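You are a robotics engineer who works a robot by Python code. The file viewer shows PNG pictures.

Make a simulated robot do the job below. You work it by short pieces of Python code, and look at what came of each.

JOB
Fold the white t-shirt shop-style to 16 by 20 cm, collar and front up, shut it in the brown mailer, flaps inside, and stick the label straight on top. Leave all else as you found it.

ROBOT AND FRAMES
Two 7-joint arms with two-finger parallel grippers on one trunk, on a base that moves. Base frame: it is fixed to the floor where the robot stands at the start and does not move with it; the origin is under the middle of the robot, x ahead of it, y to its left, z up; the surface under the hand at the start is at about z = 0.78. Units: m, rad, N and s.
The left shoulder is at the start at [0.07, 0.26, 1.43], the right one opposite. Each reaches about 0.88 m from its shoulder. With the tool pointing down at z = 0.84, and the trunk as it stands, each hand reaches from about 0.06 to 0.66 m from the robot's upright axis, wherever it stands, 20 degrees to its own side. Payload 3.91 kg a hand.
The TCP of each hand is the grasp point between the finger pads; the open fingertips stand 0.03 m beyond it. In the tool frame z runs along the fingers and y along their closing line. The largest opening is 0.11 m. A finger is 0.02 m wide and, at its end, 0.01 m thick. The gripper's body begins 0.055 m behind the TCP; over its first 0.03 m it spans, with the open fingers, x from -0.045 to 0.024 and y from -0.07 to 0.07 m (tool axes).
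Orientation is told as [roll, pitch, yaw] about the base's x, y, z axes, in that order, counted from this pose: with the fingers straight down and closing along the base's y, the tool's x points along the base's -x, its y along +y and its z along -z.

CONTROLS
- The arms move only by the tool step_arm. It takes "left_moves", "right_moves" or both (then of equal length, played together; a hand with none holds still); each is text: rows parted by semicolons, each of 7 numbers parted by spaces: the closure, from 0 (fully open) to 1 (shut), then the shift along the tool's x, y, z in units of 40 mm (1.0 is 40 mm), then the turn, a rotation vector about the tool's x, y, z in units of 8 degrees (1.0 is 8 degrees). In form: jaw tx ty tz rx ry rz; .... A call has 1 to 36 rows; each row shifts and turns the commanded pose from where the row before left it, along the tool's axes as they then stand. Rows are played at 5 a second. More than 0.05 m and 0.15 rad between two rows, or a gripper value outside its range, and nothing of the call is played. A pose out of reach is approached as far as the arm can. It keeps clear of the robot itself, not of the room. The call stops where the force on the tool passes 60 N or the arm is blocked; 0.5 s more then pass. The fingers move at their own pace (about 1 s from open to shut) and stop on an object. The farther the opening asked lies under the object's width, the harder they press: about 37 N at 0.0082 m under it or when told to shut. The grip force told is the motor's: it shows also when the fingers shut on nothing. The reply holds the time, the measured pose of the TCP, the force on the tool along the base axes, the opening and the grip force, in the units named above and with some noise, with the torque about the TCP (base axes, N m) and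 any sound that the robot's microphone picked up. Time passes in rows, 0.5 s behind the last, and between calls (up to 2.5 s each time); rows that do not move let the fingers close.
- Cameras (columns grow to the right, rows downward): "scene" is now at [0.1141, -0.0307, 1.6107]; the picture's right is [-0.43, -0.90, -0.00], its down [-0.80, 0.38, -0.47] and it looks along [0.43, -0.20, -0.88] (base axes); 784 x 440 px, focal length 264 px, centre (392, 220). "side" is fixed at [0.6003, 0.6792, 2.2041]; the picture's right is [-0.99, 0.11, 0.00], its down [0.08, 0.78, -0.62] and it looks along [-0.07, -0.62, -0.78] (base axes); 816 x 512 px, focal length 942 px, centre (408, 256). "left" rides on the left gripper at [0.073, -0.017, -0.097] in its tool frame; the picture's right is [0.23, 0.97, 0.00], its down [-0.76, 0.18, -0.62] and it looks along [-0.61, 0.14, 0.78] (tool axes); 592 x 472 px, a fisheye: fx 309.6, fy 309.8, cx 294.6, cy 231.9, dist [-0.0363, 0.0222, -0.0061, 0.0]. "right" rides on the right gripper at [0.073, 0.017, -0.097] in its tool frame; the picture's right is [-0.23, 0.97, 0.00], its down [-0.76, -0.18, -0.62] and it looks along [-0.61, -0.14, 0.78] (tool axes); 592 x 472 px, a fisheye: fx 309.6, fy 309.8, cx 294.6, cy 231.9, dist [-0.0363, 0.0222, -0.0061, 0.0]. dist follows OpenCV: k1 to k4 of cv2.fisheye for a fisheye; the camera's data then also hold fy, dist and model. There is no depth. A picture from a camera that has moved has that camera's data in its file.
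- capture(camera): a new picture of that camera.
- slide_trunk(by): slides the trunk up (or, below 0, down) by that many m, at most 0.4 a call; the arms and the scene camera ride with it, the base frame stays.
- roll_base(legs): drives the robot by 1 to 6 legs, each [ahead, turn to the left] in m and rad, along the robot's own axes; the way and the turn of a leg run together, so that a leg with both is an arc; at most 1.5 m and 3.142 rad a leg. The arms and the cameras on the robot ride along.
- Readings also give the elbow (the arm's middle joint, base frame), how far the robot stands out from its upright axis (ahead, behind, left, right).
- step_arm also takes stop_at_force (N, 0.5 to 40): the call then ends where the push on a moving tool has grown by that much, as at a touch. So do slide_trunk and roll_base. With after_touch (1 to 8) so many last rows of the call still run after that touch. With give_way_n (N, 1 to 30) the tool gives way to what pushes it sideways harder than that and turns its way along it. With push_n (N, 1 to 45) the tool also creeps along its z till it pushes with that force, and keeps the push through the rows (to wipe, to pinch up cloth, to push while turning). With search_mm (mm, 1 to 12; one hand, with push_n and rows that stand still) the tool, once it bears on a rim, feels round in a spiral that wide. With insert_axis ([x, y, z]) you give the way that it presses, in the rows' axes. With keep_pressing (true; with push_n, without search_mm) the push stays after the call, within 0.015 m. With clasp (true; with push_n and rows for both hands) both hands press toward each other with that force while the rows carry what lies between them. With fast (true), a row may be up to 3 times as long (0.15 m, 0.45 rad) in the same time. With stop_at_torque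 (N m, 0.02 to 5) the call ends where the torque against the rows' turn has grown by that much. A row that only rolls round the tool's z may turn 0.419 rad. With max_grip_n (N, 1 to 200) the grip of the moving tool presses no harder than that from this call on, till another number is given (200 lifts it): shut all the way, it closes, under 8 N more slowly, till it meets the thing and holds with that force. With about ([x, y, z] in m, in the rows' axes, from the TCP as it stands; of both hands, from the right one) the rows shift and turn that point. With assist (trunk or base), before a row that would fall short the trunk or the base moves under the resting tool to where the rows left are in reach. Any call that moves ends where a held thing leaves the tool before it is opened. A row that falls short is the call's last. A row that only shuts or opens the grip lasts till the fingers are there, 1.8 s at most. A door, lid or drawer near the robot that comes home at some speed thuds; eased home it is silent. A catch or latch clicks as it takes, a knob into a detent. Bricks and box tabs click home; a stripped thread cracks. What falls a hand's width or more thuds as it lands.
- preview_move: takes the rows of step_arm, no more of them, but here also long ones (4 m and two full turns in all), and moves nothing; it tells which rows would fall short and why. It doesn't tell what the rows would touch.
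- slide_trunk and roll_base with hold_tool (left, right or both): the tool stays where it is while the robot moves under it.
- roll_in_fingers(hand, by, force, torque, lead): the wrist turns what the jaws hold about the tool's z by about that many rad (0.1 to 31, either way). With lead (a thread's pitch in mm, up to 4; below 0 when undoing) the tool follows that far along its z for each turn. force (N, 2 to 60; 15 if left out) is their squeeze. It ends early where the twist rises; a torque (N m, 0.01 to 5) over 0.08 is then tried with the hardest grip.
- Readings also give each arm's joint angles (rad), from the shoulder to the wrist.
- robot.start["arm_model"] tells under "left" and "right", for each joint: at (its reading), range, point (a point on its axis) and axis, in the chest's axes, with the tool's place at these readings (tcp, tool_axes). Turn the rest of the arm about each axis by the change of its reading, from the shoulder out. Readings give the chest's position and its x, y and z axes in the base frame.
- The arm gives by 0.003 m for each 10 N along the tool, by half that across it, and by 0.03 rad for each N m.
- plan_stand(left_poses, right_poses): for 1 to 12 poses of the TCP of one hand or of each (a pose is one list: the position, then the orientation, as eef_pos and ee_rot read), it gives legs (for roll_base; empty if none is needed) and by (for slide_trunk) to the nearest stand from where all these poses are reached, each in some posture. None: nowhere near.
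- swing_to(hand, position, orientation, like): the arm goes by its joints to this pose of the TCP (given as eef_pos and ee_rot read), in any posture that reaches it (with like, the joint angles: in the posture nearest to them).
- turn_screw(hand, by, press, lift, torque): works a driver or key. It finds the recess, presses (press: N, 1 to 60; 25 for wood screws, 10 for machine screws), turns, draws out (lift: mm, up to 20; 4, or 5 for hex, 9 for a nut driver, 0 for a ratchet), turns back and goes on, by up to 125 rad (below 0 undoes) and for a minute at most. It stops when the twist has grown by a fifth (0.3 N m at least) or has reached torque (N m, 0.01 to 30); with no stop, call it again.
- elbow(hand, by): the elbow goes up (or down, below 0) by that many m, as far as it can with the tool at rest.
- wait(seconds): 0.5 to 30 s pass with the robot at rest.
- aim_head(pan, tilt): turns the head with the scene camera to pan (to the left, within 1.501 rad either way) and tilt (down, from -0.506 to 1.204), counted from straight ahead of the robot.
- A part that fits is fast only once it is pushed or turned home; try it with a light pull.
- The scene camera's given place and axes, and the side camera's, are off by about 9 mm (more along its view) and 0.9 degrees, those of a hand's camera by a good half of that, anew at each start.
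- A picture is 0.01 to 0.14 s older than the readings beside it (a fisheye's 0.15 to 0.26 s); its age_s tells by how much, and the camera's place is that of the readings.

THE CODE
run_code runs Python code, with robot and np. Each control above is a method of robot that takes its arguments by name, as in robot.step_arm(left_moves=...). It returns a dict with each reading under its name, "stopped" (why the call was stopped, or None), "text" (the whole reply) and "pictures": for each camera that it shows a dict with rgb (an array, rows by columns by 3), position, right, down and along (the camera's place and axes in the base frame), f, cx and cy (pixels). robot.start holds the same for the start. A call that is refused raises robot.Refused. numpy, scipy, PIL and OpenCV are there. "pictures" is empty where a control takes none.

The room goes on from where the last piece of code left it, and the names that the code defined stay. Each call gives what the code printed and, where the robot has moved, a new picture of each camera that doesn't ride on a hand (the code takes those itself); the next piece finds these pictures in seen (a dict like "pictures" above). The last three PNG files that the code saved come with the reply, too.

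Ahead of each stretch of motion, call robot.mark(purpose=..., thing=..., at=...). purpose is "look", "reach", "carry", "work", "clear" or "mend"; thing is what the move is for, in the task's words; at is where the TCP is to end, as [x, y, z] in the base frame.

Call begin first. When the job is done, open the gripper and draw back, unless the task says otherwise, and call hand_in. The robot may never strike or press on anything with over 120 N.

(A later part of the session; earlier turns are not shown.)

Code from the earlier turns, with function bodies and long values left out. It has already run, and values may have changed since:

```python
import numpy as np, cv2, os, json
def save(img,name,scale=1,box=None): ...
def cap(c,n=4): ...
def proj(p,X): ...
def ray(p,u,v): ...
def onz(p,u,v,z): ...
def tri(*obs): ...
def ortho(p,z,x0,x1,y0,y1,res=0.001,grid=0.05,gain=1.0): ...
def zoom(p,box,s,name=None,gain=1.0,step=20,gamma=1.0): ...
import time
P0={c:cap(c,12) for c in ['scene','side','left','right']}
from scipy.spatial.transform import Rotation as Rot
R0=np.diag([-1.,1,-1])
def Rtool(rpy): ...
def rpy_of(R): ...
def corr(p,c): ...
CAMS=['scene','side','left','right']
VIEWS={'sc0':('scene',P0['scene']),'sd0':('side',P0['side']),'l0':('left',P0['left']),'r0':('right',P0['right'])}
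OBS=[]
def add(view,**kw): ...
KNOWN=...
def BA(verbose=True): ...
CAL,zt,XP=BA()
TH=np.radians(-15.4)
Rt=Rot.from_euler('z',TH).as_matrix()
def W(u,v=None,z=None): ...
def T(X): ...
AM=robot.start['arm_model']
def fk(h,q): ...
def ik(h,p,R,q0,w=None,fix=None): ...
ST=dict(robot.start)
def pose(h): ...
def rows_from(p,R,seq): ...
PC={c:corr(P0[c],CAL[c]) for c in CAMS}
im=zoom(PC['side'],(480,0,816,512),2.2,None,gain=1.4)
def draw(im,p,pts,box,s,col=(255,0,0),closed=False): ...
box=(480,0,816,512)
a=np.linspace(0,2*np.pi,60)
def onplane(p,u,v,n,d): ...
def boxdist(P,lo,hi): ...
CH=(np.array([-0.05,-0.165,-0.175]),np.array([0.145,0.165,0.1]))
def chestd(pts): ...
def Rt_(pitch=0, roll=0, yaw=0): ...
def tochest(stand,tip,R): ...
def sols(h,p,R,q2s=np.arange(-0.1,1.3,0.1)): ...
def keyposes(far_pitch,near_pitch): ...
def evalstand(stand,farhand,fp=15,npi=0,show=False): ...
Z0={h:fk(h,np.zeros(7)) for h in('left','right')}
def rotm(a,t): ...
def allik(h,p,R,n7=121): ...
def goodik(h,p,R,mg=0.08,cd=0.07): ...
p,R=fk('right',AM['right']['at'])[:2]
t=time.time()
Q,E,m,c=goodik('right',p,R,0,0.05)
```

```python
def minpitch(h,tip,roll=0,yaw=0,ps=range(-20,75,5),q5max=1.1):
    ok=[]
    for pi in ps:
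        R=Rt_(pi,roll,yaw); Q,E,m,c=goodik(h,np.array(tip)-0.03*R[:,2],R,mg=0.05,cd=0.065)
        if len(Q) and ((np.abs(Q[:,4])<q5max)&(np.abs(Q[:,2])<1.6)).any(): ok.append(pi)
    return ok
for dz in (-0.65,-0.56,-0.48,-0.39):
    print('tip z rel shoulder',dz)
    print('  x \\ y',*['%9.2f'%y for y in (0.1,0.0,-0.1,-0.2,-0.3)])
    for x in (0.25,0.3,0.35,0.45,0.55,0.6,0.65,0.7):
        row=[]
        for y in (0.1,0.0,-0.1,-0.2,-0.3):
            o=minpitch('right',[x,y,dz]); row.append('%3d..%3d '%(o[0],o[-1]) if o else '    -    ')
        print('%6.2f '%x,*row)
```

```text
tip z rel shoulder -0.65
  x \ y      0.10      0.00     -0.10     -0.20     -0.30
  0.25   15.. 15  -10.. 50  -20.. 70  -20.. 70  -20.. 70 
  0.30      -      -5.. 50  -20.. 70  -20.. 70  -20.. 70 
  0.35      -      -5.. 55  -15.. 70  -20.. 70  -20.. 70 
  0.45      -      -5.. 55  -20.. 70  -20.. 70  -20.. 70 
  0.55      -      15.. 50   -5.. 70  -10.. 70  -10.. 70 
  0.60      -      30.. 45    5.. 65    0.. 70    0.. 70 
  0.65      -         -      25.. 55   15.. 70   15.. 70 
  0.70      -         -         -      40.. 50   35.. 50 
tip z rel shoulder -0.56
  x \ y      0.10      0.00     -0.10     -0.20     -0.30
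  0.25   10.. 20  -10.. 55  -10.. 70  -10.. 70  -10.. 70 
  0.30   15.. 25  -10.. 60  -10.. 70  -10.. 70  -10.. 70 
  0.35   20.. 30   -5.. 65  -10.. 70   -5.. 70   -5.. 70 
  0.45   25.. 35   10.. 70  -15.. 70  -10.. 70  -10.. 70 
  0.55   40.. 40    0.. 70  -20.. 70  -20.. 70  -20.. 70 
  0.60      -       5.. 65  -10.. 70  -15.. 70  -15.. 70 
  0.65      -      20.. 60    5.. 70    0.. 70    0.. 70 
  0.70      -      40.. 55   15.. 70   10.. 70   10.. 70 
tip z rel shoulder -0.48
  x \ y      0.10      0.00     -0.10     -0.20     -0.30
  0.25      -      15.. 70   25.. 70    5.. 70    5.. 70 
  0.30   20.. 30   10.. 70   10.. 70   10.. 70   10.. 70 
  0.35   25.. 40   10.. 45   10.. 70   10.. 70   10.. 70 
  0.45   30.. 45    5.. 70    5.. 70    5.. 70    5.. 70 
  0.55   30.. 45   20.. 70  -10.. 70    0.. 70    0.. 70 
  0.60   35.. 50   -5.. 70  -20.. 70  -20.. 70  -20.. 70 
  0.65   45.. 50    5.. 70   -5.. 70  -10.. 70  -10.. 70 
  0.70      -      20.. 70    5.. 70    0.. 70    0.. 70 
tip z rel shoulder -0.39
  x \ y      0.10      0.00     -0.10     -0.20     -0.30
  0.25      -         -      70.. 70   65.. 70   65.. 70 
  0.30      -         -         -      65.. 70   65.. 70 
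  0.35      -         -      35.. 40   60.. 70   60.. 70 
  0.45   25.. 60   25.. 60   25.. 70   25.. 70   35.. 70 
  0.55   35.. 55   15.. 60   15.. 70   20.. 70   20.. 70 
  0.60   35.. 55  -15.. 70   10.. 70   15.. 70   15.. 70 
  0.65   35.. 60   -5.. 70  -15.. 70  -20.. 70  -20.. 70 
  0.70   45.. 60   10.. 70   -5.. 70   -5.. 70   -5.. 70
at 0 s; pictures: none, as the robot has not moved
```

```python
def goodik(h,p,R,mg=0.08,cd=0.07,q2max=1.6):
    Q,E,P5=allik(h,p,R); lo,hi=np.array(AM[h]['range']).T; S=Z0[h][2][1]
    if not len(Q): return Q,E,np.zeros(0),np.zeros(0)
    m=np.minimum(Q-lo,hi-Q).min(1)
    c=boxdist(S+(E-S)[:,None]*np.linspace(.25,1,10)[:,None],*CH).min(1)
    c2=boxdist(E[:,None]+(P5-E)[:,None]*np.linspace(0,1.3,8)[:,None],*CH).min(1)
    ok=(m>mg)&(c>cd)&(c2>cd)&(Q[:,1]<q2max)
    return Q[ok],E[ok],m[ok],c[ok]
def minpitch2(h,tip,roll=0,yaw=0,ps=range(-30,75,10)):
    ok=[]
    for pi in ps:
        R=Rt_(pi,roll,yaw); Q,E,m,c=goodik(h,np.array(tip)-0.03*R[:,2],R,mg=0.1,cd=0.07)
        if len(Q) and (Q[:,1]>0.5).any(): ok.append(pi)
    return ok
for dz in (-0.56,-0.39):
    print('tip z rel shoulder',dz)
    print('  x \\ y',*['%9.2f'%y for y in (0.2,0.1,0.0,-0.1,-0.2)])
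    for x in (0.25,0.35,0.45,0.55,0.6,0.65,0.7):
        row=[]
        for y in (0.2,0.1,0.0,-0.1,-0.2):
            o=minpitch2('right',[x,y,dz]); row.append('%3d..%3d '%(o[0],o[-1]) if o else '    -    ')
        print('%6.2f '%x,*row)
for tip in ([0.3,0.05,-0.56],[0.3,0.05,-0.39],[0.55,0.05,-0.39]):
    R=Rt_(0,0,0); Q,E,m,c=goodik('right',np.array(tip)-0.03*R[:,2],R)
    print(tip)
    for q,e in list(zip(Q,E))[::3]: print('  ',np.round(q,2),np.round(e,2))
def prev(h,seq,n=6):
    p,R=pose(h); S=[]; pp,RR=p,R
    for pn,Rn in seq:
        for t in np.arange(1,n+1)/n: S.append((pp+(pn-pp)*t,RR@Rot.from_rotvec(t*Rot.from_matrix(RR.T@Rn).as_rotvec()).as_matrix(),0))
        pp,RR=pn,Rn
    return robot.preview_move(**{h+'_moves':rows_from(p,R,S)})['text']
def cp(x,y,dz,pi=0,ro=0,ya=0):
    R=Rt_(pi,ro,ya); return (np.array([x,y,1.43+dz])-0.03*R[:,2],R)
for pi in (0,15,30):
    print(pi,'far R',prev('right',[cp(0.6,-0.13,-0.56,pi),cp(0.66,0.02,-0.39,pi),cp(0.6,-0.13,-0.56,pi)]))
    print(pi,'near R',prev('right',[cp(0.3,-0.13,-0.56,pi),cp(0.33,0.02,-0.39,pi),cp(0.3,-0.13,-0.56,pi)]))
    print(pi,'near L',prev('left',[cp(0.33,0.13,-0.56,pi),cp(0.3,-0.02,-0.39,pi),cp(0.33,0.13,-0.56,pi)]))
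```

```text
tip z rel shoulder -0.56
  x \ y      0.20      0.10      0.00     -0.10     -0.20
  0.25      -         -         -         -     -20.. 50 
  0.35      -         -         -         -     -10.. 60 
  0.45      -         -         -         -      10.. 60 
  0.55      -         -         -         -      30.. 60 
  0.60      -         -         -         -      40.. 50 
  0.65      -         -         -         -         -    
  0.70      -         -         -         -         -    
tip z rel shoulder -0.39
  x \ y      0.20      0.10      0.00     -0.10     -0.20
  0.25      -         -         -         -         -    
  0.35      -         -         -         -         -    
  0.45      -         -         -         -      40.. 50 
  0.55      -         -         -         -      20.. 70 
  0.60      -         -         -         -      20.. 70 
  0.65      -         -         -         -      30.. 70 
  0.70      -         -         -         -      40.. 70 
[0.3, 0.05, -0.56]
[0.3, 0.05, -0.39]
[0.55, 0.05, -0.39]
0 far R right hand would fall short: row 3, 4, 5, 6, 7, 8, 9, 10, 11, 12, 13, 14, 15, 16, 17, 18 (row 3: the arm would meet the robot's body; short by 0.01 m and 0.0 rad; another posture of the arm reaches the last pose; with assist the robot looks for a place from which the rows are in reach)
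0 near R right hand would fall short: row 3, 4, 5, 6, 7, 8, 9, 10, 11, 12, 13, 14, 15, 16, 17, 18 (row 3: the arm would meet the robot's body; short by 0.047 m and 0.0 rad; another posture of the arm reaches the last pose; with assist the robot looks for a place from which the rows are in reach)
0 near L left hand would fall short: row 9, 10, 11, 12 (row 9: joint 6 at its end (1 is at the shoulder); short by 0.027 m and 0.0 rad; another posture of the arm reaches the last pose; with assist the robot looks for a place from which the rows are in reach)
15 far R every row is in reach
15 near R right hand would fall short: row 11, 12, 13 (row 11: joint 6 at its end (1 is at the shoulder); short by 0.034 m and 0.0 rad; another posture of the arm reaches the last pose; with assist the robot looks for a place from which the rows are in reach)
15 near L left hand would fall short: row 11, 12 (row 11: joint 6 at its end (1 is at the shoulder); short by 0.038 m and 0.0 rad; another posture of the arm reaches the last pose; with assist the robot looks for a place from which the rows are in reach)
30 far R right hand would fall short: row 10, 11, 12, 13, 14 (row 10: the arm would meet the other arm; short by 0.012 m and 0.0 rad; another posture of the arm reaches the last pose; with assist the robot looks for a place from which the rows are in reach)
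30 near R right hand would fall short: row 4, 5, 6, 7, 8, 11, 12, 13 (row 4: the arm would meet the robot's body; short by 0.012 m and 0.017 rad; another posture of the arm reaches the last pose; with assist the robot looks for a place from which the rows are in reach)
30 near L left hand would fall short: row 11, 12 (row 11: joint 6 at its end (1 is at the shoulder); short by 0.018 m and 0.0 rad; another posture of the arm reaches the last pose; with assist the robot looks for a place from which the rows are in reach)
at 0 s; pictures: scene, side
```

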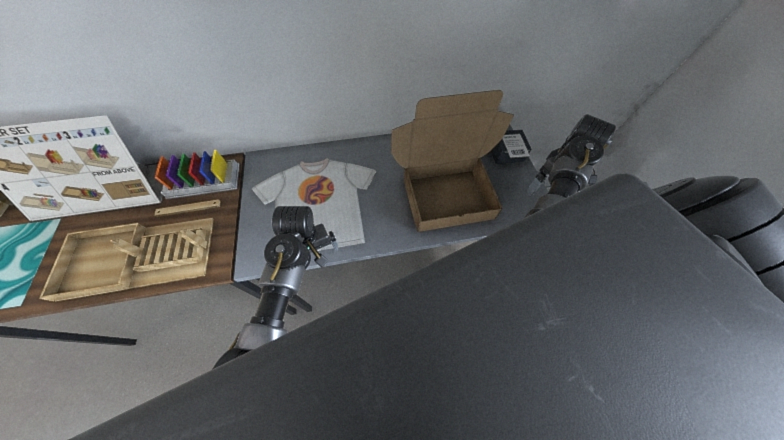

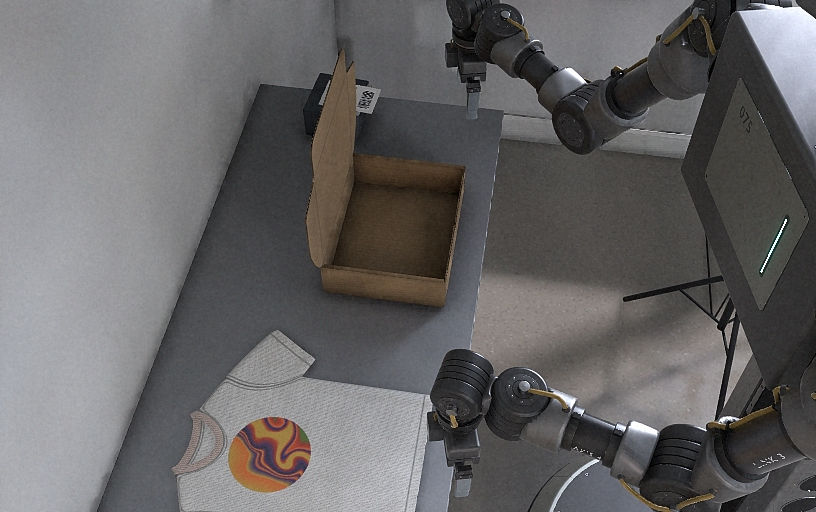

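```python
LID=np.array([[u_,v_,z_] for t in np.linspace(0,1,8) for v_ in np.linspace(-0.125,-0.53,10) for u_,z_ in [(0.715+0.03*t*(abs(v_+0.327)<0.15),0.86+0.2*t+0.08*t*(abs(v_+0.327)<0.14))]])
def score(h,stand,tip,R):
    p,Rr=tochest(stand,tip,R); Q,E,m,c=goodik(h,p,Rr,mg=0,cd=0.05,q2max=1.0)
    if not len(Q): return -0.2
    k=np.abs(Q[:,2])<1.7
    if not k.any(): return -0.2
    Q,E,m,c=Q[k],E[k],m[k],c[k]
    s=np.minimum(np.minimum(m,(c-0.058)*10),(Q[:,3]-0.35))
    s=np.minimum(s,1.3-np.abs(Q[:,4]))
    return s.max()
KEY=[(0.073,0,0),(0.235,0.145,0),(0.233,0,0),(0.065,0.15,0),(0.09,0.01,15),(0.21,0.01,-15)]
def hscore(h,stand,u,ps):
    best=(-9,0)
    for pi in ps:
        s=9
        for v,hh,ro in KEY:
            s=min(s,score(h,stand,[u,v,0.78+hh],Rt_(pi+hh/0.15*10,ro)))
            if s<best[0] or s<=-0.2: break
        if s>best[0]: best=(s,pi)
    return best
t=time.time(); out=[]
for hd in (15,25,35):
  for ub in (0.2,0.27,0.33):
    for dv in (-0.04,0,0.04):
      vb=0.153-(0.66-ub)*np.tan(np.radians(hd))+dv
      for zs in (1.43,1.37):
        st=(ub,vb,hd,zs); a=hscore('right',st,0.82,(10,20,30)); b=hscore('left',st,0.505,(0,10,20))
        out.append((min(a[0],b[0]),st,a,b))
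out.sort(key=lambda o:-o[0])
for o in out[:16]: print(np.round(o[0],2),np.round(o[1],2),np.round(o[2],2),np.round(o[3],2))
print(time.time()-t)
```

```text
0.1 [2.70e-01 1.00e-02 2.50e+01 1.37e+00] [ 0.1 30. ] [ 0.1 20. ]
0.07 [ 0.33  0.04 25.    1.43] [ 0.07 30.  ] [0.12 0.  ]
0.07 [ 0.33 -0.04 35.    1.37] [ 0.09 20.  ] [ 0.07 20.  ]
0.03 [ 0.33  0.1  15.    1.43] [ 0.09 30.  ] [0.03 0.  ]
0.0 [ 0.33 -0.04 35.    1.43] [ 0. 20.] [ 0.26 10.  ]
0.0 [ 0.27  0.09 15.    1.37] [ 0.13 30.  ] [ 0. 20.]
0.0 [ 0.33 -0.08 35.    1.37] [ 0. 20.] [ 0.11 10.  ]
-0.06 [ 0.27 -0.08 35.    1.37] [-0.06 30.  ] [ 0.15 10.  ]
-0.07 [ 0.27  0.05 15.    1.37] [-0.07 30.  ] [1.e-02 2.e+01]
-0.2 [ 2.00e-01 -1.00e-02  1.50e+01  1.43e+00] [-0.2 10. ] [ 0.32 20.  ]
-0.2 [ 2.00e-01 -1.00e-02  1.50e+01  1.37e+00] [-0.2 10. ] [ 0.14 20.  ]
-0.2 [ 0.2   0.03 15.    1.43] [-0.2 10. ] [ 0.3 20. ]
-0.2 [ 0.2   0.03 15.    1.37] [-0.2 10. ] [ 0.14 20.  ]
-0.2 [ 0.2   0.07 15.    1.43] [-0.2 10. ] [ 0.1 20. ]
-0.2 [ 0.2   0.07 15.    1.37] [-0.2 10. ] [ 0.07 10.  ]
-0.2 [2.70e-01 1.00e-02 1.50e+01 1.43e+00] [-0.2 10. ] [ 0.2 20. ]
2.3654308319091797
at 0 s; pictures: none, as the robot has not moved
```

```python
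def score2(h,stand,tip,R,ret=False):
    p,Rr=tochest(stand,tip,R); Q,E,m,c=goodik(h,p,Rr,mg=0,cd=0.05,q2max=1.0)
    k=np.abs(Q[:,2])<1.7 if len(Q) else np.zeros(0,bool)
    if not k.any(): return -0.2
    Q,E,m,c=Q[k],E[k],m[k],c[k]
    s=np.minimum(np.minimum(m,(c-0.058)*10),(Q[:,3]-0.3)); s=np.minimum(s,1.2-np.abs(Q[:,4]))
    i=s.argmax()
    ub,vb,hd,zs=stand; Rb=Rot.from_euler('z',np.radians(hd)).as_matrix()
    El=Rb@E[i]+[ub,vb,zs]; Wr=np.array(tip)-0.22*R[:,2]
    seg=El+(Wr-El)*np.linspace(0,1,10)[:,None]
    ld=np.linalg.norm(seg[:,None]-LID[None],axis=-1).min()
    if ret: return s[i],Q[i],El,ld
    return min(s[i],(ld-0.07)*10)
def keybest(h,st,u,pmax):
    res=[]
    for v,hh,ps,rs in [(0.073,0,range(0,pmax+1,5),[0]),(0.233,0,range(0,pmax+1,5),[0]),(0.225,0.145,range(10,pmax+21,10),[0,15,30]),(0.07,0.145,range(10,pmax+21,10),[0,-15,-30]),(0.09,0.03,range(0,pmax+11,10),[0,15]),(0.215,0.03,range(0,pmax+11,10),[0,-15])]:
        b=max((score2(h,st,[u,v,0.78+hh],Rt_(pi,ro)),pi,ro) for pi in ps for ro in rs); res.append(b)
        if b[0]<=-0.2: break
    return res
t=time.time(); out=[]
for hd in (15,20,25,30):
  for ub in (0.22,0.26,0.3,0.34):
    for dv in (-0.02,0.02,0.06):
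      vb=0.153-(0.66-ub)*np.tan(np.radians(hd))+dv
      for zs in (1.43,1.38,1.33):
        st=(ub,vb,hd,zs); a=keybest('right',st,0.815,25)
        if min(a)[0]<0: continue
        b=keybest('left',st,0.51,20)
        out.append((min(min(a)[0],min(b)[0]),st,a,b))
out.sort(key=lambda o:-o[0])
for o in out[:8]: print(np.round(o[0],2),np.round(o[1],2),'\n   ',np.round(o[2],2).tolist(),'\n   ',np.round(o[3],2).tolist())
print(time.time()-t)
```

```text
0.2 [ 0.34  0.1  20.    1.43] 
    [[0.23, 0.0, 0.0], [0.33, 25.0, 0.0], [0.47, 40.0, 15.0], [0.2, 20.0, 0.0], [0.34, 0.0, 0.0], [0.29, 10.0, 0.0]] 
    [[0.27, 10.0, 0.0], [0.69, 15.0, 0.0], [0.26, 40.0, 0.0], [0.5, 40.0, -30.0], [0.37, 10.0, 0.0], [0.63, 30.0, -15.0]]
0.19 [ 0.3   0.08 20.    1.43] 
    [[0.19, 0.0, 0.0], [0.25, 25.0, 0.0], [0.39, 20.0, 15.0], [0.34, 20.0, 0.0], [0.37, 0.0, 0.0], [0.35, 20.0, 0.0]] 
    [[0.29, 15.0, 0.0], [0.69, 20.0, 0.0], [0.29, 40.0, 0.0], [0.5, 40.0, -30.0], [0.36, 10.0, 0.0], [0.65, 30.0, -15.0]]
0.17 [ 0.22  0.1  15.    1.38] 
    [[0.41, 5.0, 0.0], [0.17, 25.0, 0.0], [0.43, 30.0, 15.0], [0.42, 30.0, 0.0], [0.45, 20.0, 0.0], [0.32, 30.0, 0.0]] 
    [[0.23, 20.0, 0.0], [0.66, 20.0, 0.0], [0.24, 30.0, 0.0], [0.4, 30.0, -30.0], [0.33, 20.0, 0.0], [0.57, 20.0, -15.0]]
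0.17 [ 0.26  0.03 25.    1.38] 
    [[0.22, 0.0, 0.0], [0.24, 25.0, 0.0], [0.39, 20.0, 30.0], [0.2, 20.0, 0.0], [0.29, 0.0, 0.0], [0.32, 20.0, 0.0]] 
    [[0.42, 20.0, 0.0], [0.63, 20.0, 0.0], [0.17, 40.0, 0.0], [0.34, 20.0, -15.0], [0.46, 20.0, 0.0], [0.55, 20.0, 0.0]]
0.17 [ 0.34  0.13 15.    1.43] 
    [[0.34, 0.0, 0.0], [0.33, 25.0, 0.0], [0.49, 40.0, 30.0], [0.34, 20.0, 0.0], [0.33, 0.0, 0.0], [0.31, 10.0, 0.0]] 
    [[0.17, 10.0, 0.0], [0.64, 10.0, 0.0], [0.28, 40.0, 0.0], [0.45, 20.0, -30.0], [0.28, 10.0, 0.0], [0.63, 30.0, -15.0]]
0.17 [ 0.3   0.12 15.    1.43] 
    [[0.3, 0.0, 0.0], [0.25, 25.0, 0.0], [0.37, 30.0, 0.0], [0.36, 20.0, 0.0], [0.36, 0.0, 0.0], [0.38, 30.0, 0.0]] 
    [[0.17, 10.0, 0.0], [0.65, 15.0, 0.0], [0.26, 20.0, 0.0], [0.46, 20.0, -30.0], [0.27, 10.0, 0.0], [0.66, 30.0, -15.0]]
0.17 [ 0.26  0.07 20.    1.38] 
    [[0.34, 0.0, 0.0], [0.26, 25.0, 0.0], [0.35, 30.0, 0.0], [0.23, 30.0, 0.0], [0.4, 10.0, 0.0], [0.32, 20.0, 0.0]] 
    [[0.33, 20.0, 0.0], [0.62, 20.0, 0.0], [0.17, 30.0, 0.0], [0.36, 30.0, -15.0], [0.4, 20.0, 0.0], [0.54, 20.0, 0.0]]
0.16 [ 0.22  0.05 20.    1.38] 
    [[0.29, 0.0, 0.0], [0.16, 25.0, 0.0], [0.38, 40.0, 0.0], [0.39, 30.0, 0.0], [0.41, 10.0, 0.0], [0.31, 30.0, 0.0]] 
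    [[0.34, 20.0, 0.0], [0.68, 20.0, 0.0], [0.23, 30.0, 0.0], [0.4, 30.0, -15.0], [0.4, 20.0, 0.0], [0.59, 20.0, 0.0]]
13.38136911392212
at 0 s; pictures: none, as the robot has not moved
```

```python
from scipy.interpolate import PchipInterpolator, CubicSpline
ZTAB=0.780; VC=0.1526
def upd(r):
    for k,v in r.items():
        if k not in('pictures','text','stopped'): ST[k]=v
    return r
def tpose(h):
    p,R=pose(h); return T(p+0.03*R[:,2]),Rt.T@R
def angs(R):
    a=Rot.from_matrix(R@R0.T).as_euler('XYZ',degrees=True); return np.array([-a[1],a[0],a[2]])
def cur(h,j=None):
    tip,R=tpose(h); return np.r_[tip,angs(R),CL[h] if j is None else j]
CL={'left':0.,'right':0.}
def stand_now():
    x,y,hd=ST['robot x, y, heading']; c=T(ST['chest position']); ax=np.array(ST['chest axes'])[0]
    return (c[0],c[1],np.degrees(np.arctan2(ax[1],ax[0])-TH),c[2])
def wp2pose(w,stand=None):
    R=Rt_(*w[3:6])
    if stand is None: return W(np.array(w[:3])-0.03*R[:,2]),Rt@R,float(np.clip(w[6],0,1))
    p,Rr=tochest(stand,w[:3],R); A=np.array(ST['chest axes']).T
    return np.array(ST['chest position'])+A@p,A@Rr,float(np.clip(w[6],0,1))
def path(wps,ns,ease=True):
    # wps: waypoints (tip u,v,z,pitch,roll,yaw,closure), first = start; ns rows per segment
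    t=np.r_[0,np.cumsum(ns)].astype(float); Y=np.array(wps,float)
    if ease:
        f=PchipInterpolator(np.r_[-1,t,t[-1]+1],np.r_[Y[:1],Y,Y[-1:]])
        return f(np.arange(1,t[-1]+1))
    return np.stack([np.interp(np.arange(1,t[-1]+1),t,Y[:,k]) for k in range(7)],1)
def mkrows(h,ws,stand=None,check=True):
    p,R=pose(h); seq=[wp2pose(w,stand) for w in ws]
    if check:
        pp,RR=p,R
        for i,(a,b,_) in enumerate(seq):
            d=np.linalg.norm(a-pp); an=Rot.from_matrix(RR.T@b).magnitude()
            assert d<0.0499 and an<0.1499,(h,i,d,an)
            pp,RR=a,b
    return rows_from(p,R,seq)
def preview(L=None,Rr=None,stand=None):
    kw={}
    if L is not None: kw['left_moves']=mkrows('left',L,stand,False)
    if Rr is not None: kw['right_moves']=mkrows('right',Rr,stand,False)
    return robot.preview_move(**kw)['text']
def status(r=None):
    if r is not None and r.get('stopped'): print('STOPPED:',r['stopped'])
    for h in('left','right'):
        print(h,np.round(cur(h)[:3],4),np.round(cur(h)[3:6],1),'w',ST[h+'_gripper_width'],'g',ST[h+'_grip_force'],'F',np.round(T(ST[h+'_wrist_force']),1),'q',np.round(ST[h+'_joint angles'],2),'el',np.round(T(ST[h+'_elbow']),2))
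    if r is not None:
        ex={k:v for k,v in r.items() if k not in robot.start and k!='pictures'}
        if ex: print(ex)
        print('t',ST['time_s'])
def move(L=None,Rr=None,**kw):
    if L is not None: kw['left_moves']=mkrows('left',L)
    if Rr is not None: kw['right_moves']=mkrows('right',Rr)
    r=upd(robot.step_arm(**kw))
    if L is not None: CL['left']=float(np.clip(L[-1][6],0,1))
    if Rr is not None: CL['right']=float(np.clip(Rr[-1][6],0,1))
    status(r); return r
def mark(purpose,thing,w): robot.mark(purpose=purpose,thing=thing,at=[float(x) for x in np.round(wp2pose(w)[0],3)])
def relwp(h,stand):
    # present pose of the hand, as a waypoint seen from another stand
    p,R=pose(h); A=np.array(ST['chest axes']).T; Rb=Rot.from_euler('z',np.radians(stand[2])).as_matrix()
    tip=Rb@A.T@(p+0.03*R[:,2]-np.array(ST['chest position']))+[stand[0],stand[1],stand[3]]
    return np.r_[tip,angs(Rb@A.T@R),CL[h]]
print(stand_now(),cur('left'),cur('right'))
def foldplan(u,p1,p2,pt,r1,r2,rt1,rt2):
    Z=ZTAB
    return [[u,0.071,Z+0.06,p1,0,0,.45],[u,0.071,Z,p1,0,0,.45],[u,0.10,Z,p1,0,0,1],[u,0.23,Z+0.14,pt,rt1,0,1],[u,0.13,Z+0.035,(p1+pt)/2,r1,0,1],[u,0.09,Z+0.01,p1,r1,0,1],[u,0.08,Z+0.05,p1,r1,0,.5],
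      [u,0.235,Z+0.05,p2,0,0,.45],[u,0.235,Z,p2,0,0,.45],[u,0.205,Z,p2,0,0,1],[u,0.07,Z+0.14,pt,-rt2,0,1],[u,0.17,Z+0.035,p2,-r2,0,1],[u,0.21,Z+0.01,p2,-r2,0,1],[u,0.23,Z+0.05,p2,-r2,0,.5]]
ns=[6,1,1,4,3,1,1,3,1,1,4,3,1,1]
for st in [(0.27,0.083,18.4,1.40),(0.30,0.09,18.4,1.43),(0.28,0.085,18.4,1.43),(0.24,0.075,18.4,1.38),(0.30,0.09,18.4,1.40)]:
    L=path([relwp('left',st)]+foldplan(0.512,15,10,30,5,20,10,25),ns,False); Rr=path([relwp('right',st)]+foldplan(0.82,10,25,30,15,5,25,10),ns,False)
    print(st,preview(L,Rr,st))
```

```text
(np.float64(0.00027248591609286464), np.float64(-0.00023611739777287124), np.float64(15.399999999999999), np.float64(1.4299)) [ 0.43156441  0.1499899   0.862      -0.         -0.         15.4
  0.        ] [ 0.50656532 -0.58321871  0.9318     -0.         -0.         15.4
  0.        ]
(0.27, 0.083, 18.4, 1.4) right hand would fall short: row 4, 5, 6, 7 (row 4: the arm would meet the robot's body; short by 0.091 m and 0.07 rad; the last pose is in reach with the trunk moved by -0.2 m; with assist the robot looks for a place from which the rows are in reach)
(0.3, 0.09, 18.4, 1.43) every row is in reach
(0.28, 0.085, 18.4, 1.43) every row is in reach
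(0.24, 0.075, 18.4, 1.38) right hand would fall short: row 3, 4, 5, 6, 7, 8, 9, 10, 11, 12, 13, 14, 15 (row 3: the arm would meet the robot's body; short by 0.035 m and 0.017 rad; the last pose is in reach with the trunk moved by -0.2 m; with assist the robot looks for a place from which the rows are in reach)
(0.3, 0.09, 18.4, 1.4) right hand would fall short: row 3, 4, 5, 6, 7 (row 3: the arm would meet the robot's body; short by 0.022 m and 0.017 rad; the last pose is in reach with the trunk moved by -0.2 m; with assist the robot looks for a place from which the rows are in reach)
at 0 s; pictures: scene, side
```

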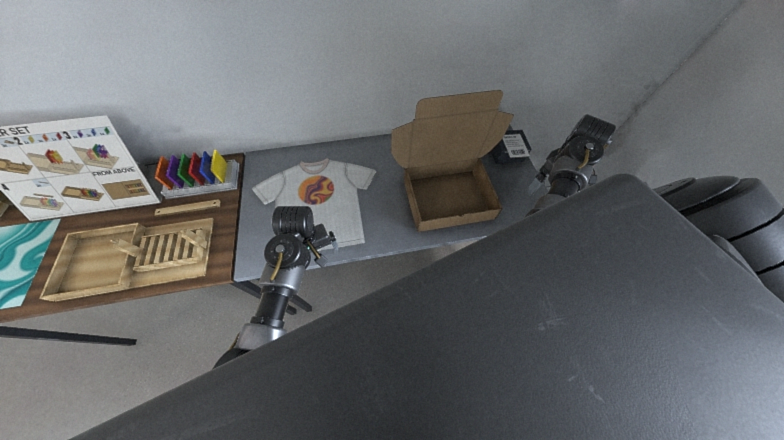

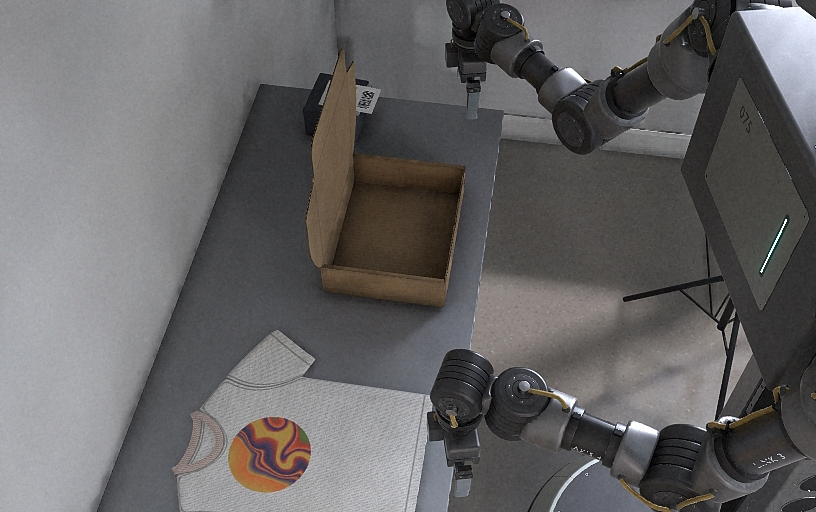

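```python
STD=(0.29,0.088,18.4,1.43)
def fromstand(w,stand):
    p,R,j=wp2pose(w,stand); Rr=Rt.T@R
    return np.r_[T(p+0.03*R[:,2]),angs(Rr),j]
gL=[0.512,0.071,ZTAB+0.065,15,0,0,.4545]; gR=[0.82,0.071,ZTAB+0.065,10,0,0,.4545]
eL=fromstand(gL,STD); eR=fromstand(gR,STD); print(eL,eR)
Rr=path([cur('right'),[0.515,-0.21,0.915,10,0,3,.35],eR],[11,7])
L=path([cur('left'),eL],[18])
print(preview(L,Rr))
p,R=tochest(STD,gR[:3],Rt_(*gR[3:6])); print(score2('right',STD,gR[:3],Rt_(*gR[3:6]),True))
print(np.round(Rr[:,:3],3))
```

```text
[ 0.22099106 -0.02873414  0.84486223 14.97039509 -0.79386953 -3.10550129
  0.4545    ] [ 0.52856896 -0.04485361  0.84481356  9.97758822 -0.51918428 -3.04611379
  0.4545    ]
right hand would fall short: row 8, 9, 10, 11, 12, 13, 14 (row 8: the arm would meet the robot's body; short by 0.021 m and 0.017 rad; another posture of the arm reaches the last pose; with assist the robot looks for a place from which the rows are in reach)
(np.float64(0.4293785822368975), array([ 0.23939903,  0.083968  , -0.23917176,  1.457482  , -0.75193166,
       -1.50417212,  1.3       ]), array([ 0.55882086, -0.12224705,  1.07042829]), np.float64(0.10563018837475388))
[[ 0.507 -0.577  0.932]
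 [ 0.507 -0.559  0.931]
 [ 0.507 -0.531  0.93 ]
 [ 0.508 -0.496  0.929]
 [ 0.509 -0.456  0.928]
 [ 0.51  -0.412  0.926]
 [ 0.511 -0.367  0.925]
 [ 0.512 -0.322  0.923]
 [ 0.513 -0.279  0.92 ]
 [ 0.514 -0.241  0.918]
 [ 0.515 -0.21   0.915]
 [ 0.517 -0.181  0.909]
 [ 0.519 -0.149  0.898]
 [ 0.521 -0.118  0.885]
 [ 0.524 -0.09   0.87 ]
 [ 0.526 -0.066  0.858]
 [ 0.528 -0.051  0.848]
 [ 0.529 -0.045  0.845]]
at 0 s; pictures: scene, side
```

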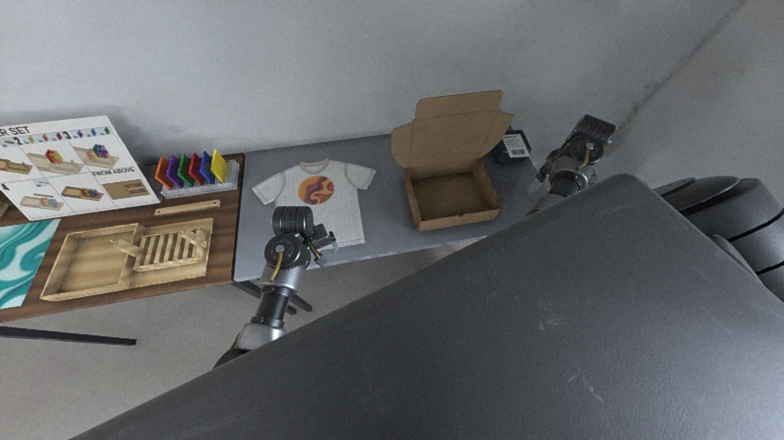

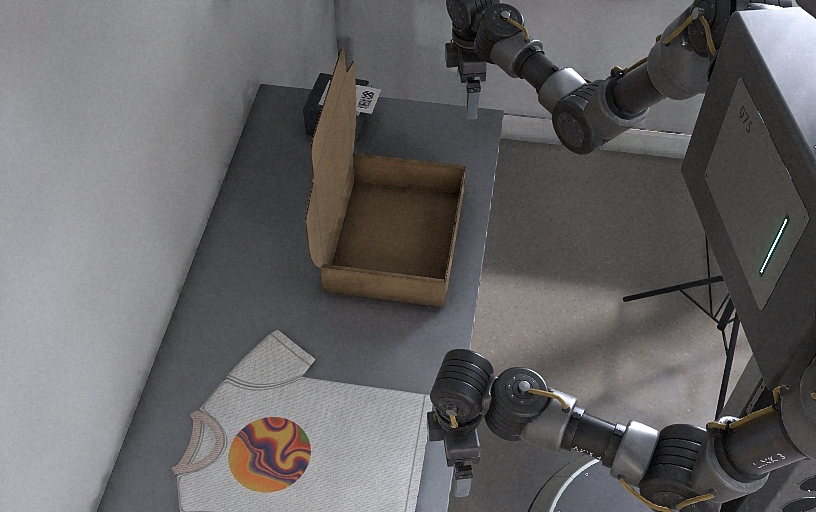

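```python
for pm,rm,ym in [(20,0,10),(30,0,10),(20,10,10),(15,10,10),(25,10,5),(10,15,10)]:
    Rr=path([cur('right'),[0.51,-0.42,0.925,pm*.8,rm*.8,12,.15],[0.515,-0.21,0.915,pm,rm,ym/2,.35],eR],[6,5,7])
    print(pm,rm,ym,preview(L,Rr)[:150])
```

```text
20 0 10 every row is in reach
30 0 10 right hand would fall short: row 9, 10, 11, 12, 13 (row 9: the arm would meet the robot's body; short by 0.047 m and 0.035 rad; another posture of the
20 10 10 every row is in reach
15 10 10 every row is in reach
25 10 5 right hand would fall short: row 11, 12, 13, 14, 15 (row 11: the arm would meet the robot's body; short by 0.033 m and 0.035 rad; another posture of t
10 15 10 every row is in reach
at 0 s; pictures: scene, side
```

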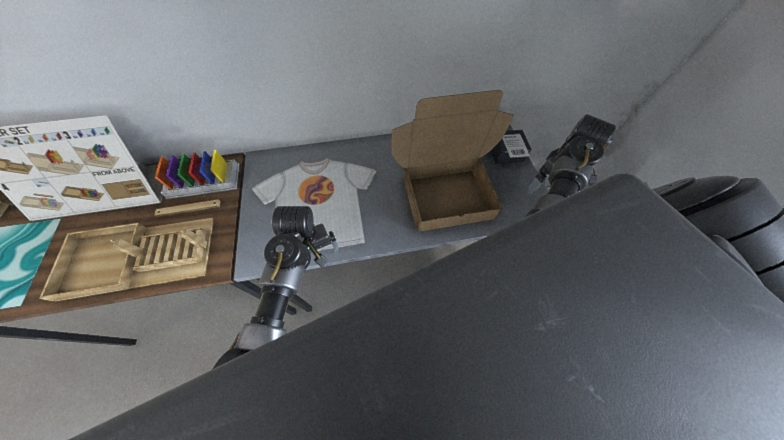

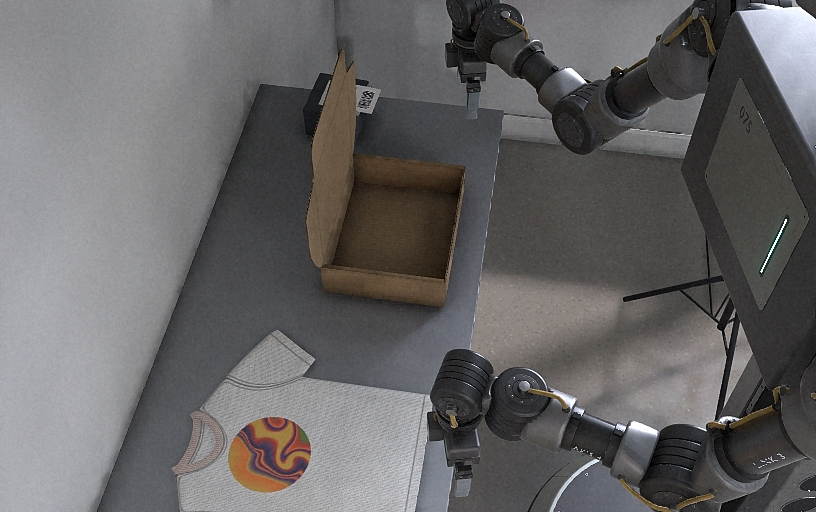

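```python
pm,rm,ym=15,10,10
Rr=path([cur('right'),[0.51,-0.42,0.925,pm*.8,rm*.8,12,.15],[0.515,-0.21,0.915,pm,rm,ym/2,.35],eR],[6,5,7])
mark('reach','white t-shirt',gR)
r=move(L,Rr)
print(r['text'])
P1={c:cap(c,8) for c in CAMS}
save(np.hstack([P1['left']['rgb'],P1['right']['rgb']]),'a.png',1.3)
```

```text
left [ 0.2211 -0.0285  0.845 ] [14.9 -1.  -3.3] w 0.059 g 0.0 F [-0.3 -0.1  0. ] q [ 0.26  0.03 -1.68  1.7   0.26 -1.58  1.11] el [0.1  0.28 1.06]
right [ 0.5286 -0.0449  0.8451] [10.1 -0.5 -3. ] w 0.06 g 0.1 F [ 0.  -0.1 -0.1] q [ 0.18  0.03 -0.4   1.5   0.42 -1.52  0.3 ] el [ 0.23 -0.2   1.06]
{"left joints allow a turn about the tool's z of": [5.411, -2.793], "right joints allow a turn about the tool's z of": [1.745, -6.283]}
t 4.3
time_s: 4.3
left_eef_pos: [0.1983, -0.0837, 0.874]
left_ee_rot: [-0.003, -0.26, -0.323]
left_wrist_force: [-0.3, 0.0, 0.0]
left_torque: [0.01, -0.05, 0.01]
left_gripper_width: 0.059
left_grip_force: 0.0
left_joint angles: [0.262, 0.031, -1.679, 1.698, 0.26, -1.58, 1.108]
left_elbow: [0.165, 0.241, 1.063]
right_eef_pos: [0.4927, -0.182, 0.8746]
right_ee_rot: [0.0, -0.176, -0.321]
right_wrist_force: [0.0, -0.1, -0.1]
right_torque: [0.0, 0.0, 0.0]
right_gripper_width: 0.06
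right_grip_force: 0.1
right_joint angles: [0.183, 0.026, -0.401, 1.499, 0.415, -1.52, 0.302]
right_elbow: [0.167, -0.258, 1.063]
left joints allow a turn about the tool's z of: [5.411, -2.793]
right joints allow a turn about the tool's z of: [1.745, -6.283]
trunk travel left (down, up): [-0.94, 0.0]
robot x, y, heading: [-0.0004, -0.0001, -0.003]
stands out: [0.53, 0.28, 0.32, 0.32]
chest position: [0.0003, -0.0001, 1.43]
chest axes: [[1.0, 0.0, -0.0003], [0.0, 1.0, 0.0001], [0.0003, -0.0001, 1.0]]
head pan, tilt: [-0.443, 1.077]
at 4 s; pictures: scene, side, a.png
```

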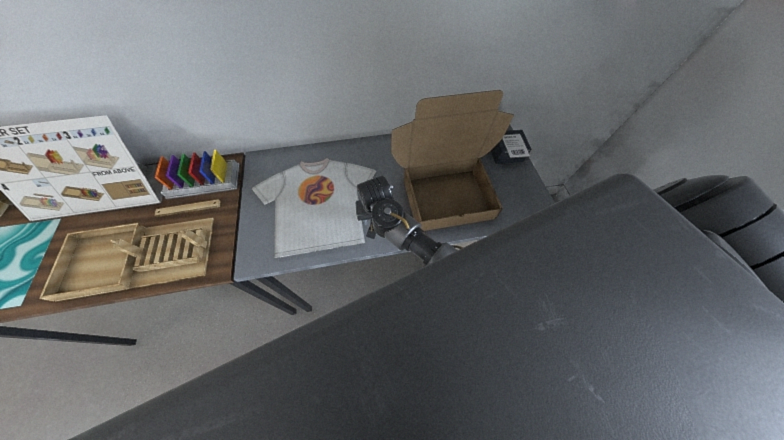

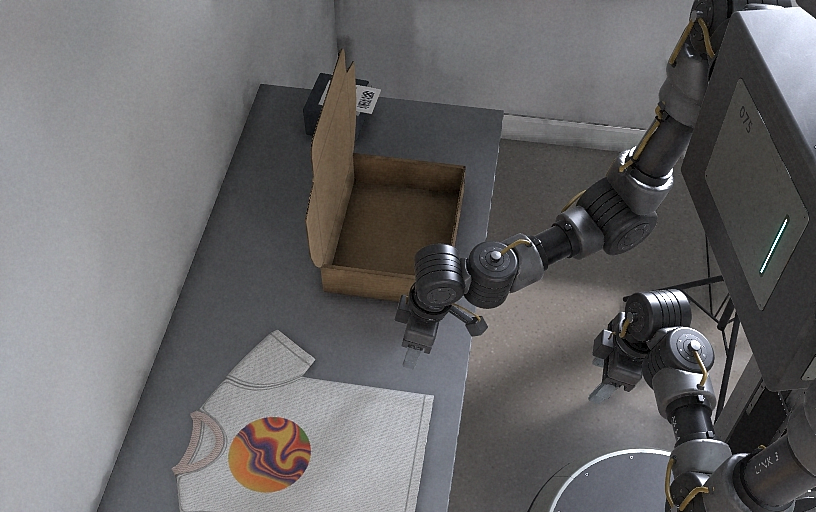

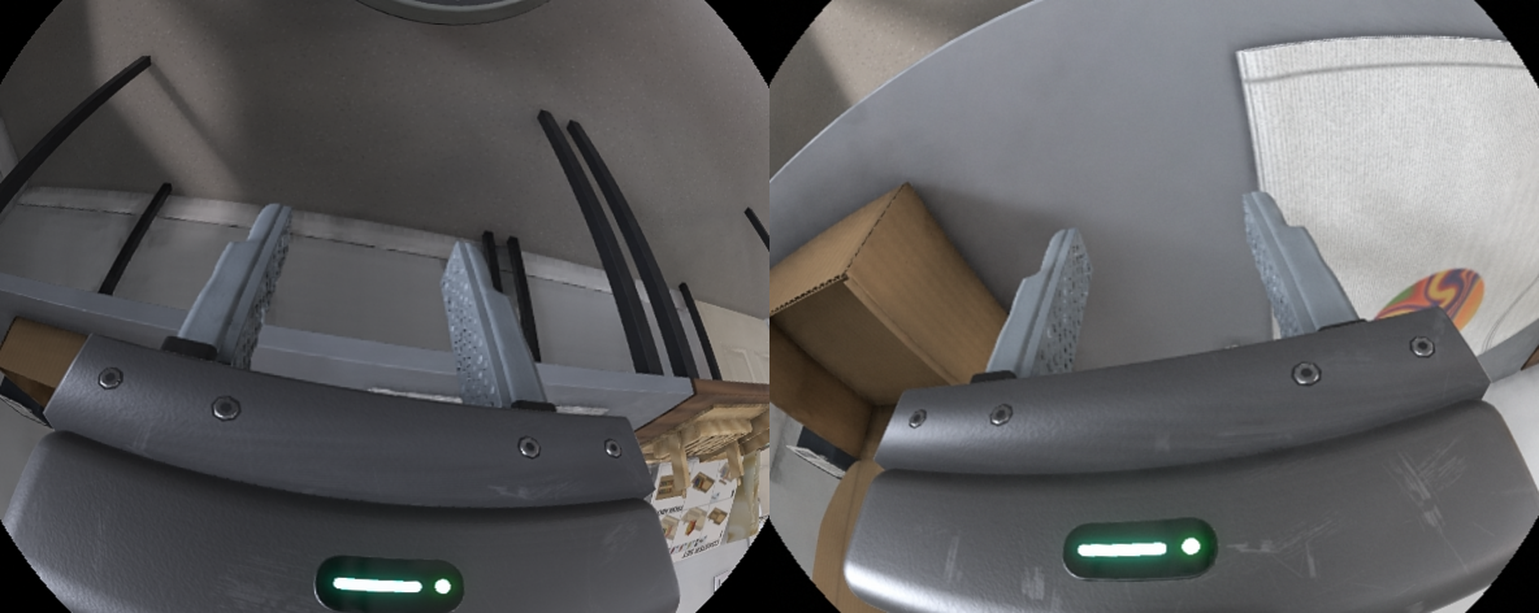

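```python
ST1=dict(ST)
mark('reach','white t-shirt',gR)
r=upd(robot.roll_base(legs=[[0.303,np.radians(3.0)]])); status(r); print(stand_now(),ST['robot x, y, heading'])
P2={c:cap(c,8) for c in CAMS}; ST2=dict(ST)
save(np.hstack([zoom(P2['left'],(0,0,592,330),1.5,gain=1.1,step=50),zoom(P2['right'],(0,0,592,330),1.5,gain=1.1,step=50)]),'a.png')
zoom(P1['right'],(0,0,592,300),2.6,'b.png',gain=1.1)
```

```text
left [0.5071 0.0698 0.8454] [15.  -0.2 -0.1] w 0.059 g 0.1 F [-0.4 -0.5 -0.1] q [ 0.26  0.03 -1.68  1.7   0.26 -1.58  1.11] el [0.37 0.37 1.06]
right [0.8151 0.0702 0.8463] [10.2  0.1  0.1] w 0.06 g 0.0 F [-0.   0.1  0.1] q [ 0.18  0.03 -0.4   1.5   0.42 -1.52  0.3 ] el [ 0.53 -0.1   1.06]
t 6.5
(np.float64(0.28408199116685806), np.float64(0.08592480604966858), np.float64(18.48988291717391), np.float64(1.43)) [0.2979, 0.011, 0.054]
at 6 s; pictures: scene, side, a.png, b.png
```

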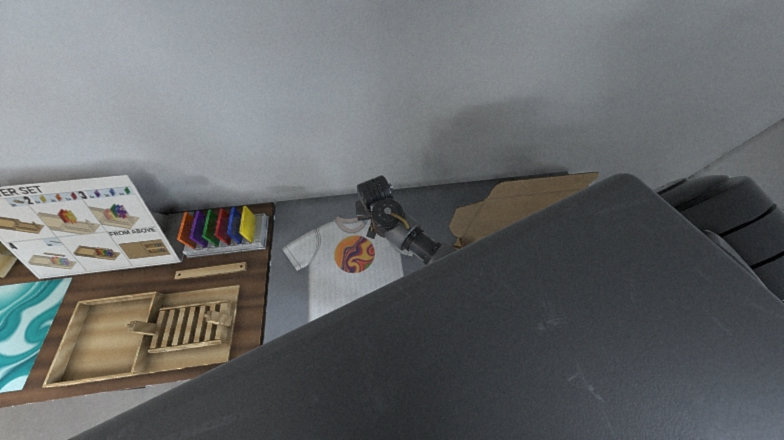

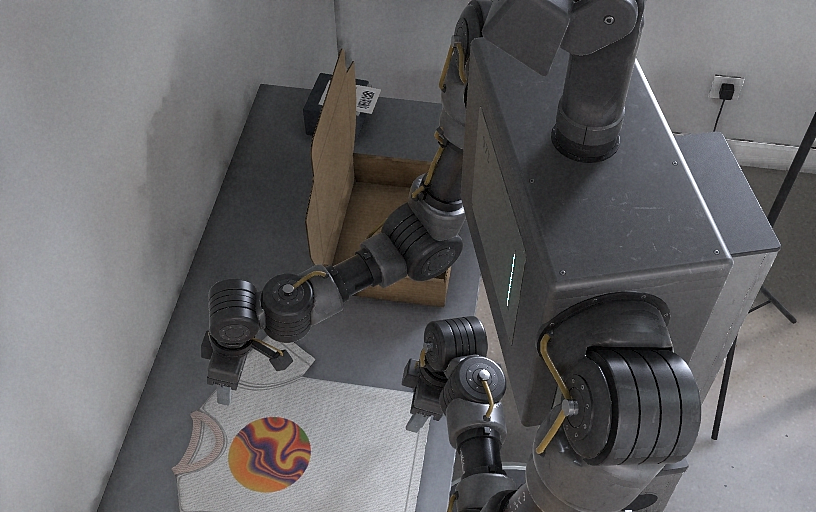

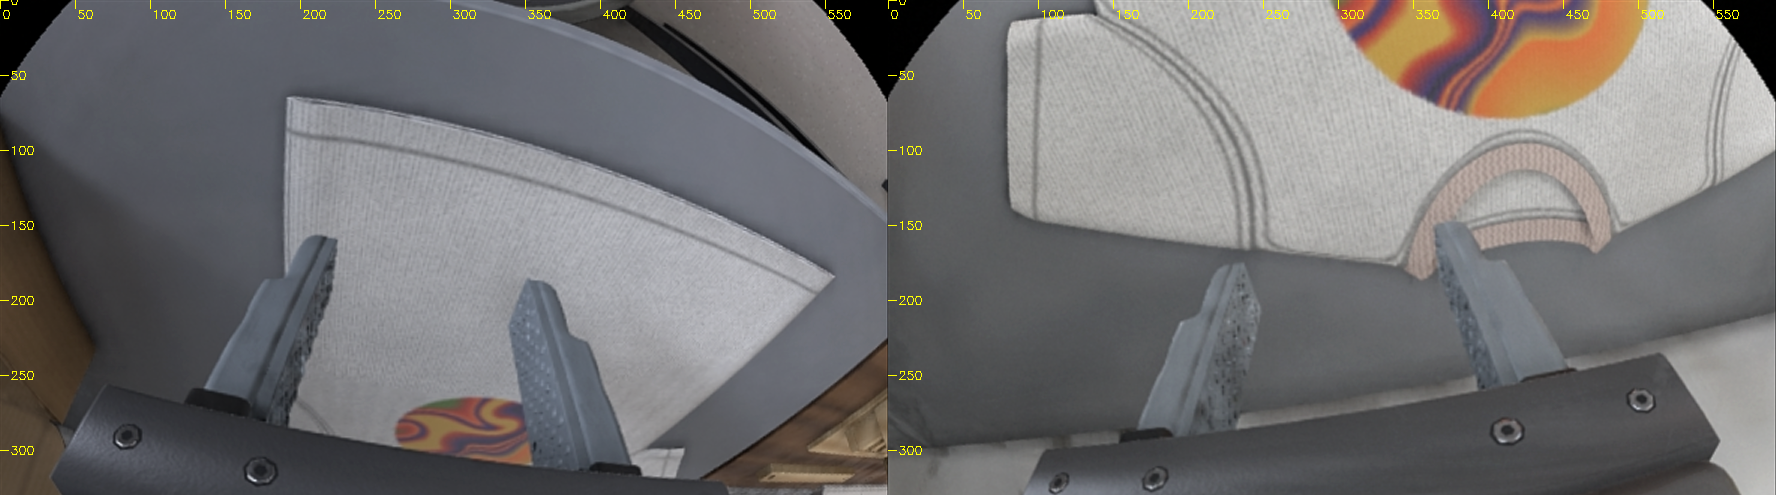

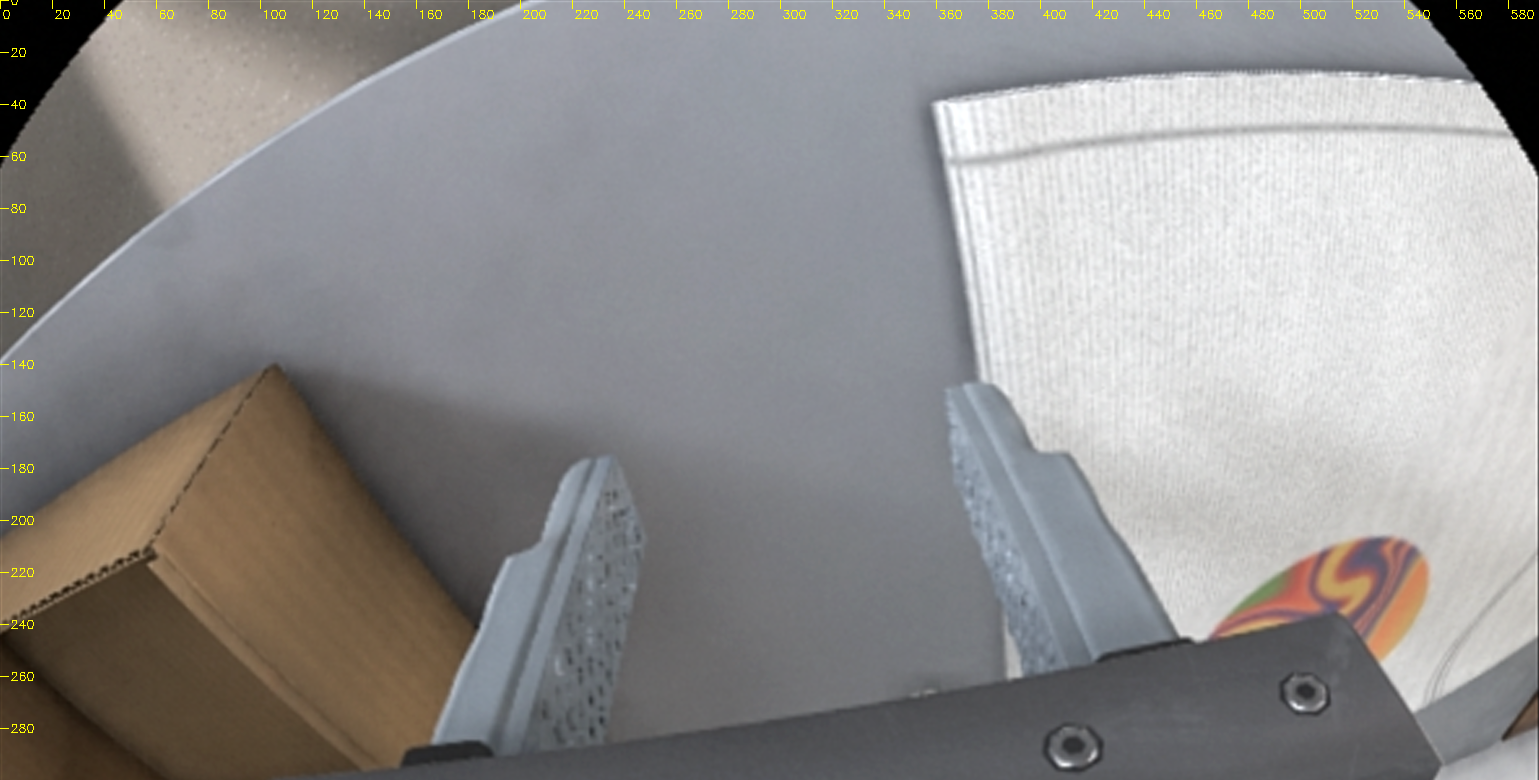

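```python
VIEWS.update(r1=('right',P1['right']),l2=('left',P2['left']),r2=('right',P2['right']),sd1=('side',P1['side']))
add('r1',t_hemR=(358.8,39.2),t_bFL=(105.8,140),bFLt=(56.5,211.2))
add('l2',t_hemR=(190.7,64.7),t_hemL=(556.7,184.7),t_slLb=(456.7,298.7))
add('r2',t_slRb=(80,16),t_slRt=(81.3,139.3),t_apR=(140,8.7),t_colR=(356,186.7),t_colL=(472,168.7))
OBS[:]=[o for o in OBS if not(o[0]=='sd0' and o[1]=='bFLt')]
add('sd1',t_hemR=(433.5,395.3,1.5))
CAL,zt,XP=BA()
for k,v in XP.items():
    if k not in KNOWN: print(k,np.round(T(v),4))
def cc(c,n=6): return corr(cap(c,n),CAL[c])
def tortho(p,z,u0,u1,v0,v1,res=0.0006,grid=0.02,gain=1.0,lab=2):
    q=dict(p)
    for k in('position','right','down','along'): q[k]=T(p[k])
    us=np.arange(u1,u0,-res); vs=np.arange(v1,v0,-res)
    VV,UU=np.meshgrid(vs,us); uv=proj(q,np.stack([UU,VV,np.full_like(UU,z)],-1)).astype(np.float32)
    im=cv2.remap(p['rgb'],uv[...,0],uv[...,1],cv2.INTER_CUBIC); im=np.clip(im.astype(np.float32)*gain,0,255).astype(np.uint8)
    ov=im.copy(); gu=np.arange(np.ceil(u0/grid),u1/grid).astype(int); gv=np.arange(np.ceil(v0/grid),v1/grid).astype(int)
    for i in gu: r=int(round((u1-i*grid)/res)); cv2.line(ov,(0,r),(im.shape[1],r),(0,160,255),1)
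    for i in gv: c=int(round((v1-i*grid)/res)); cv2.line(ov,(c,0),(c,im.shape[0]),(0,160,255),1)
    im=cv2.addWeighted(ov,0.3,im,0.7,0)
    for i in gu:
        if i%lab==0: cv2.putText(im,'%.2f'%(i*grid),(2,int((u1-i*grid)/res)-2),0,0.4,(255,0,0),1)
    for i in gv:
        if i%lab==0: cv2.putText(im,'%.2f'%(i*grid),(int((v1-i*grid)/res)+2,12),0,0.4,(255,0,0),1)
    return im
save(np.hstack([tortho(corr(P2[c],CAL[c]),zt+0.002,0.45,0.92,-0.11,0.41,res=0.0008) for c in('left','right')]),'a.png')
```

```text
scene [0.0023 0.0009 0.0009 0.0003 0.0274 0.0056]
side [-0.0004 -0.0007  0.0192 -0.0056  0.0015  0.0001]
left [ 0.0041 -0.0008  0.0022  0.0013  0.002  -0.0014]
right [-0.0051  0.0031 -0.0006 -0.0029 -0.0007 -0.0039]
zt 0.7810499406945671 cost 23.806377630521556
res r1 t_bFL [-2.6  0.5]
res l2 t_hemR [1.1 2.5]
bFLt [ 0.4917 -0.1797  0.8563]
bFRt [ 0.4926 -0.4693  0.854 ]
flL [ 0.7161 -0.1293  1.0444]
flR [ 0.715  -0.5184  1.0468]
labNL [ 0.6991 -0.5853  0.8528]
labNR [ 0.6939 -0.6626  0.8539]
t_apL [0.7125 0.3033 0.782 ]
t_apR [0.7136 0.0013 0.7818]
t_bBL [ 0.7171 -0.1817  0.782 ]
t_bFL [ 0.4922 -0.182   0.7817]
t_bFR [ 0.4917 -0.4693  0.782 ]
t_colL [0.8832 0.2034 0.7822]
t_colR [0.8831 0.1016 0.7818]
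t_hemL [0.4834 0.3033 0.782 ]
t_hemR [0.4839 0.0033 0.7818]
t_slLb [0.6977 0.3397 0.7823]
t_slLt [0.7792 0.3902 0.782 ]
t_slRb [ 0.6982 -0.0358  0.7826]
t_slRt [ 0.7788 -0.0862  0.7826]
t_tabFL [0.4358 0.4238 0.7818]
t_tabFR [ 0.4366 -0.7166  0.782 ]
at 6 s; pictures: a.png
```

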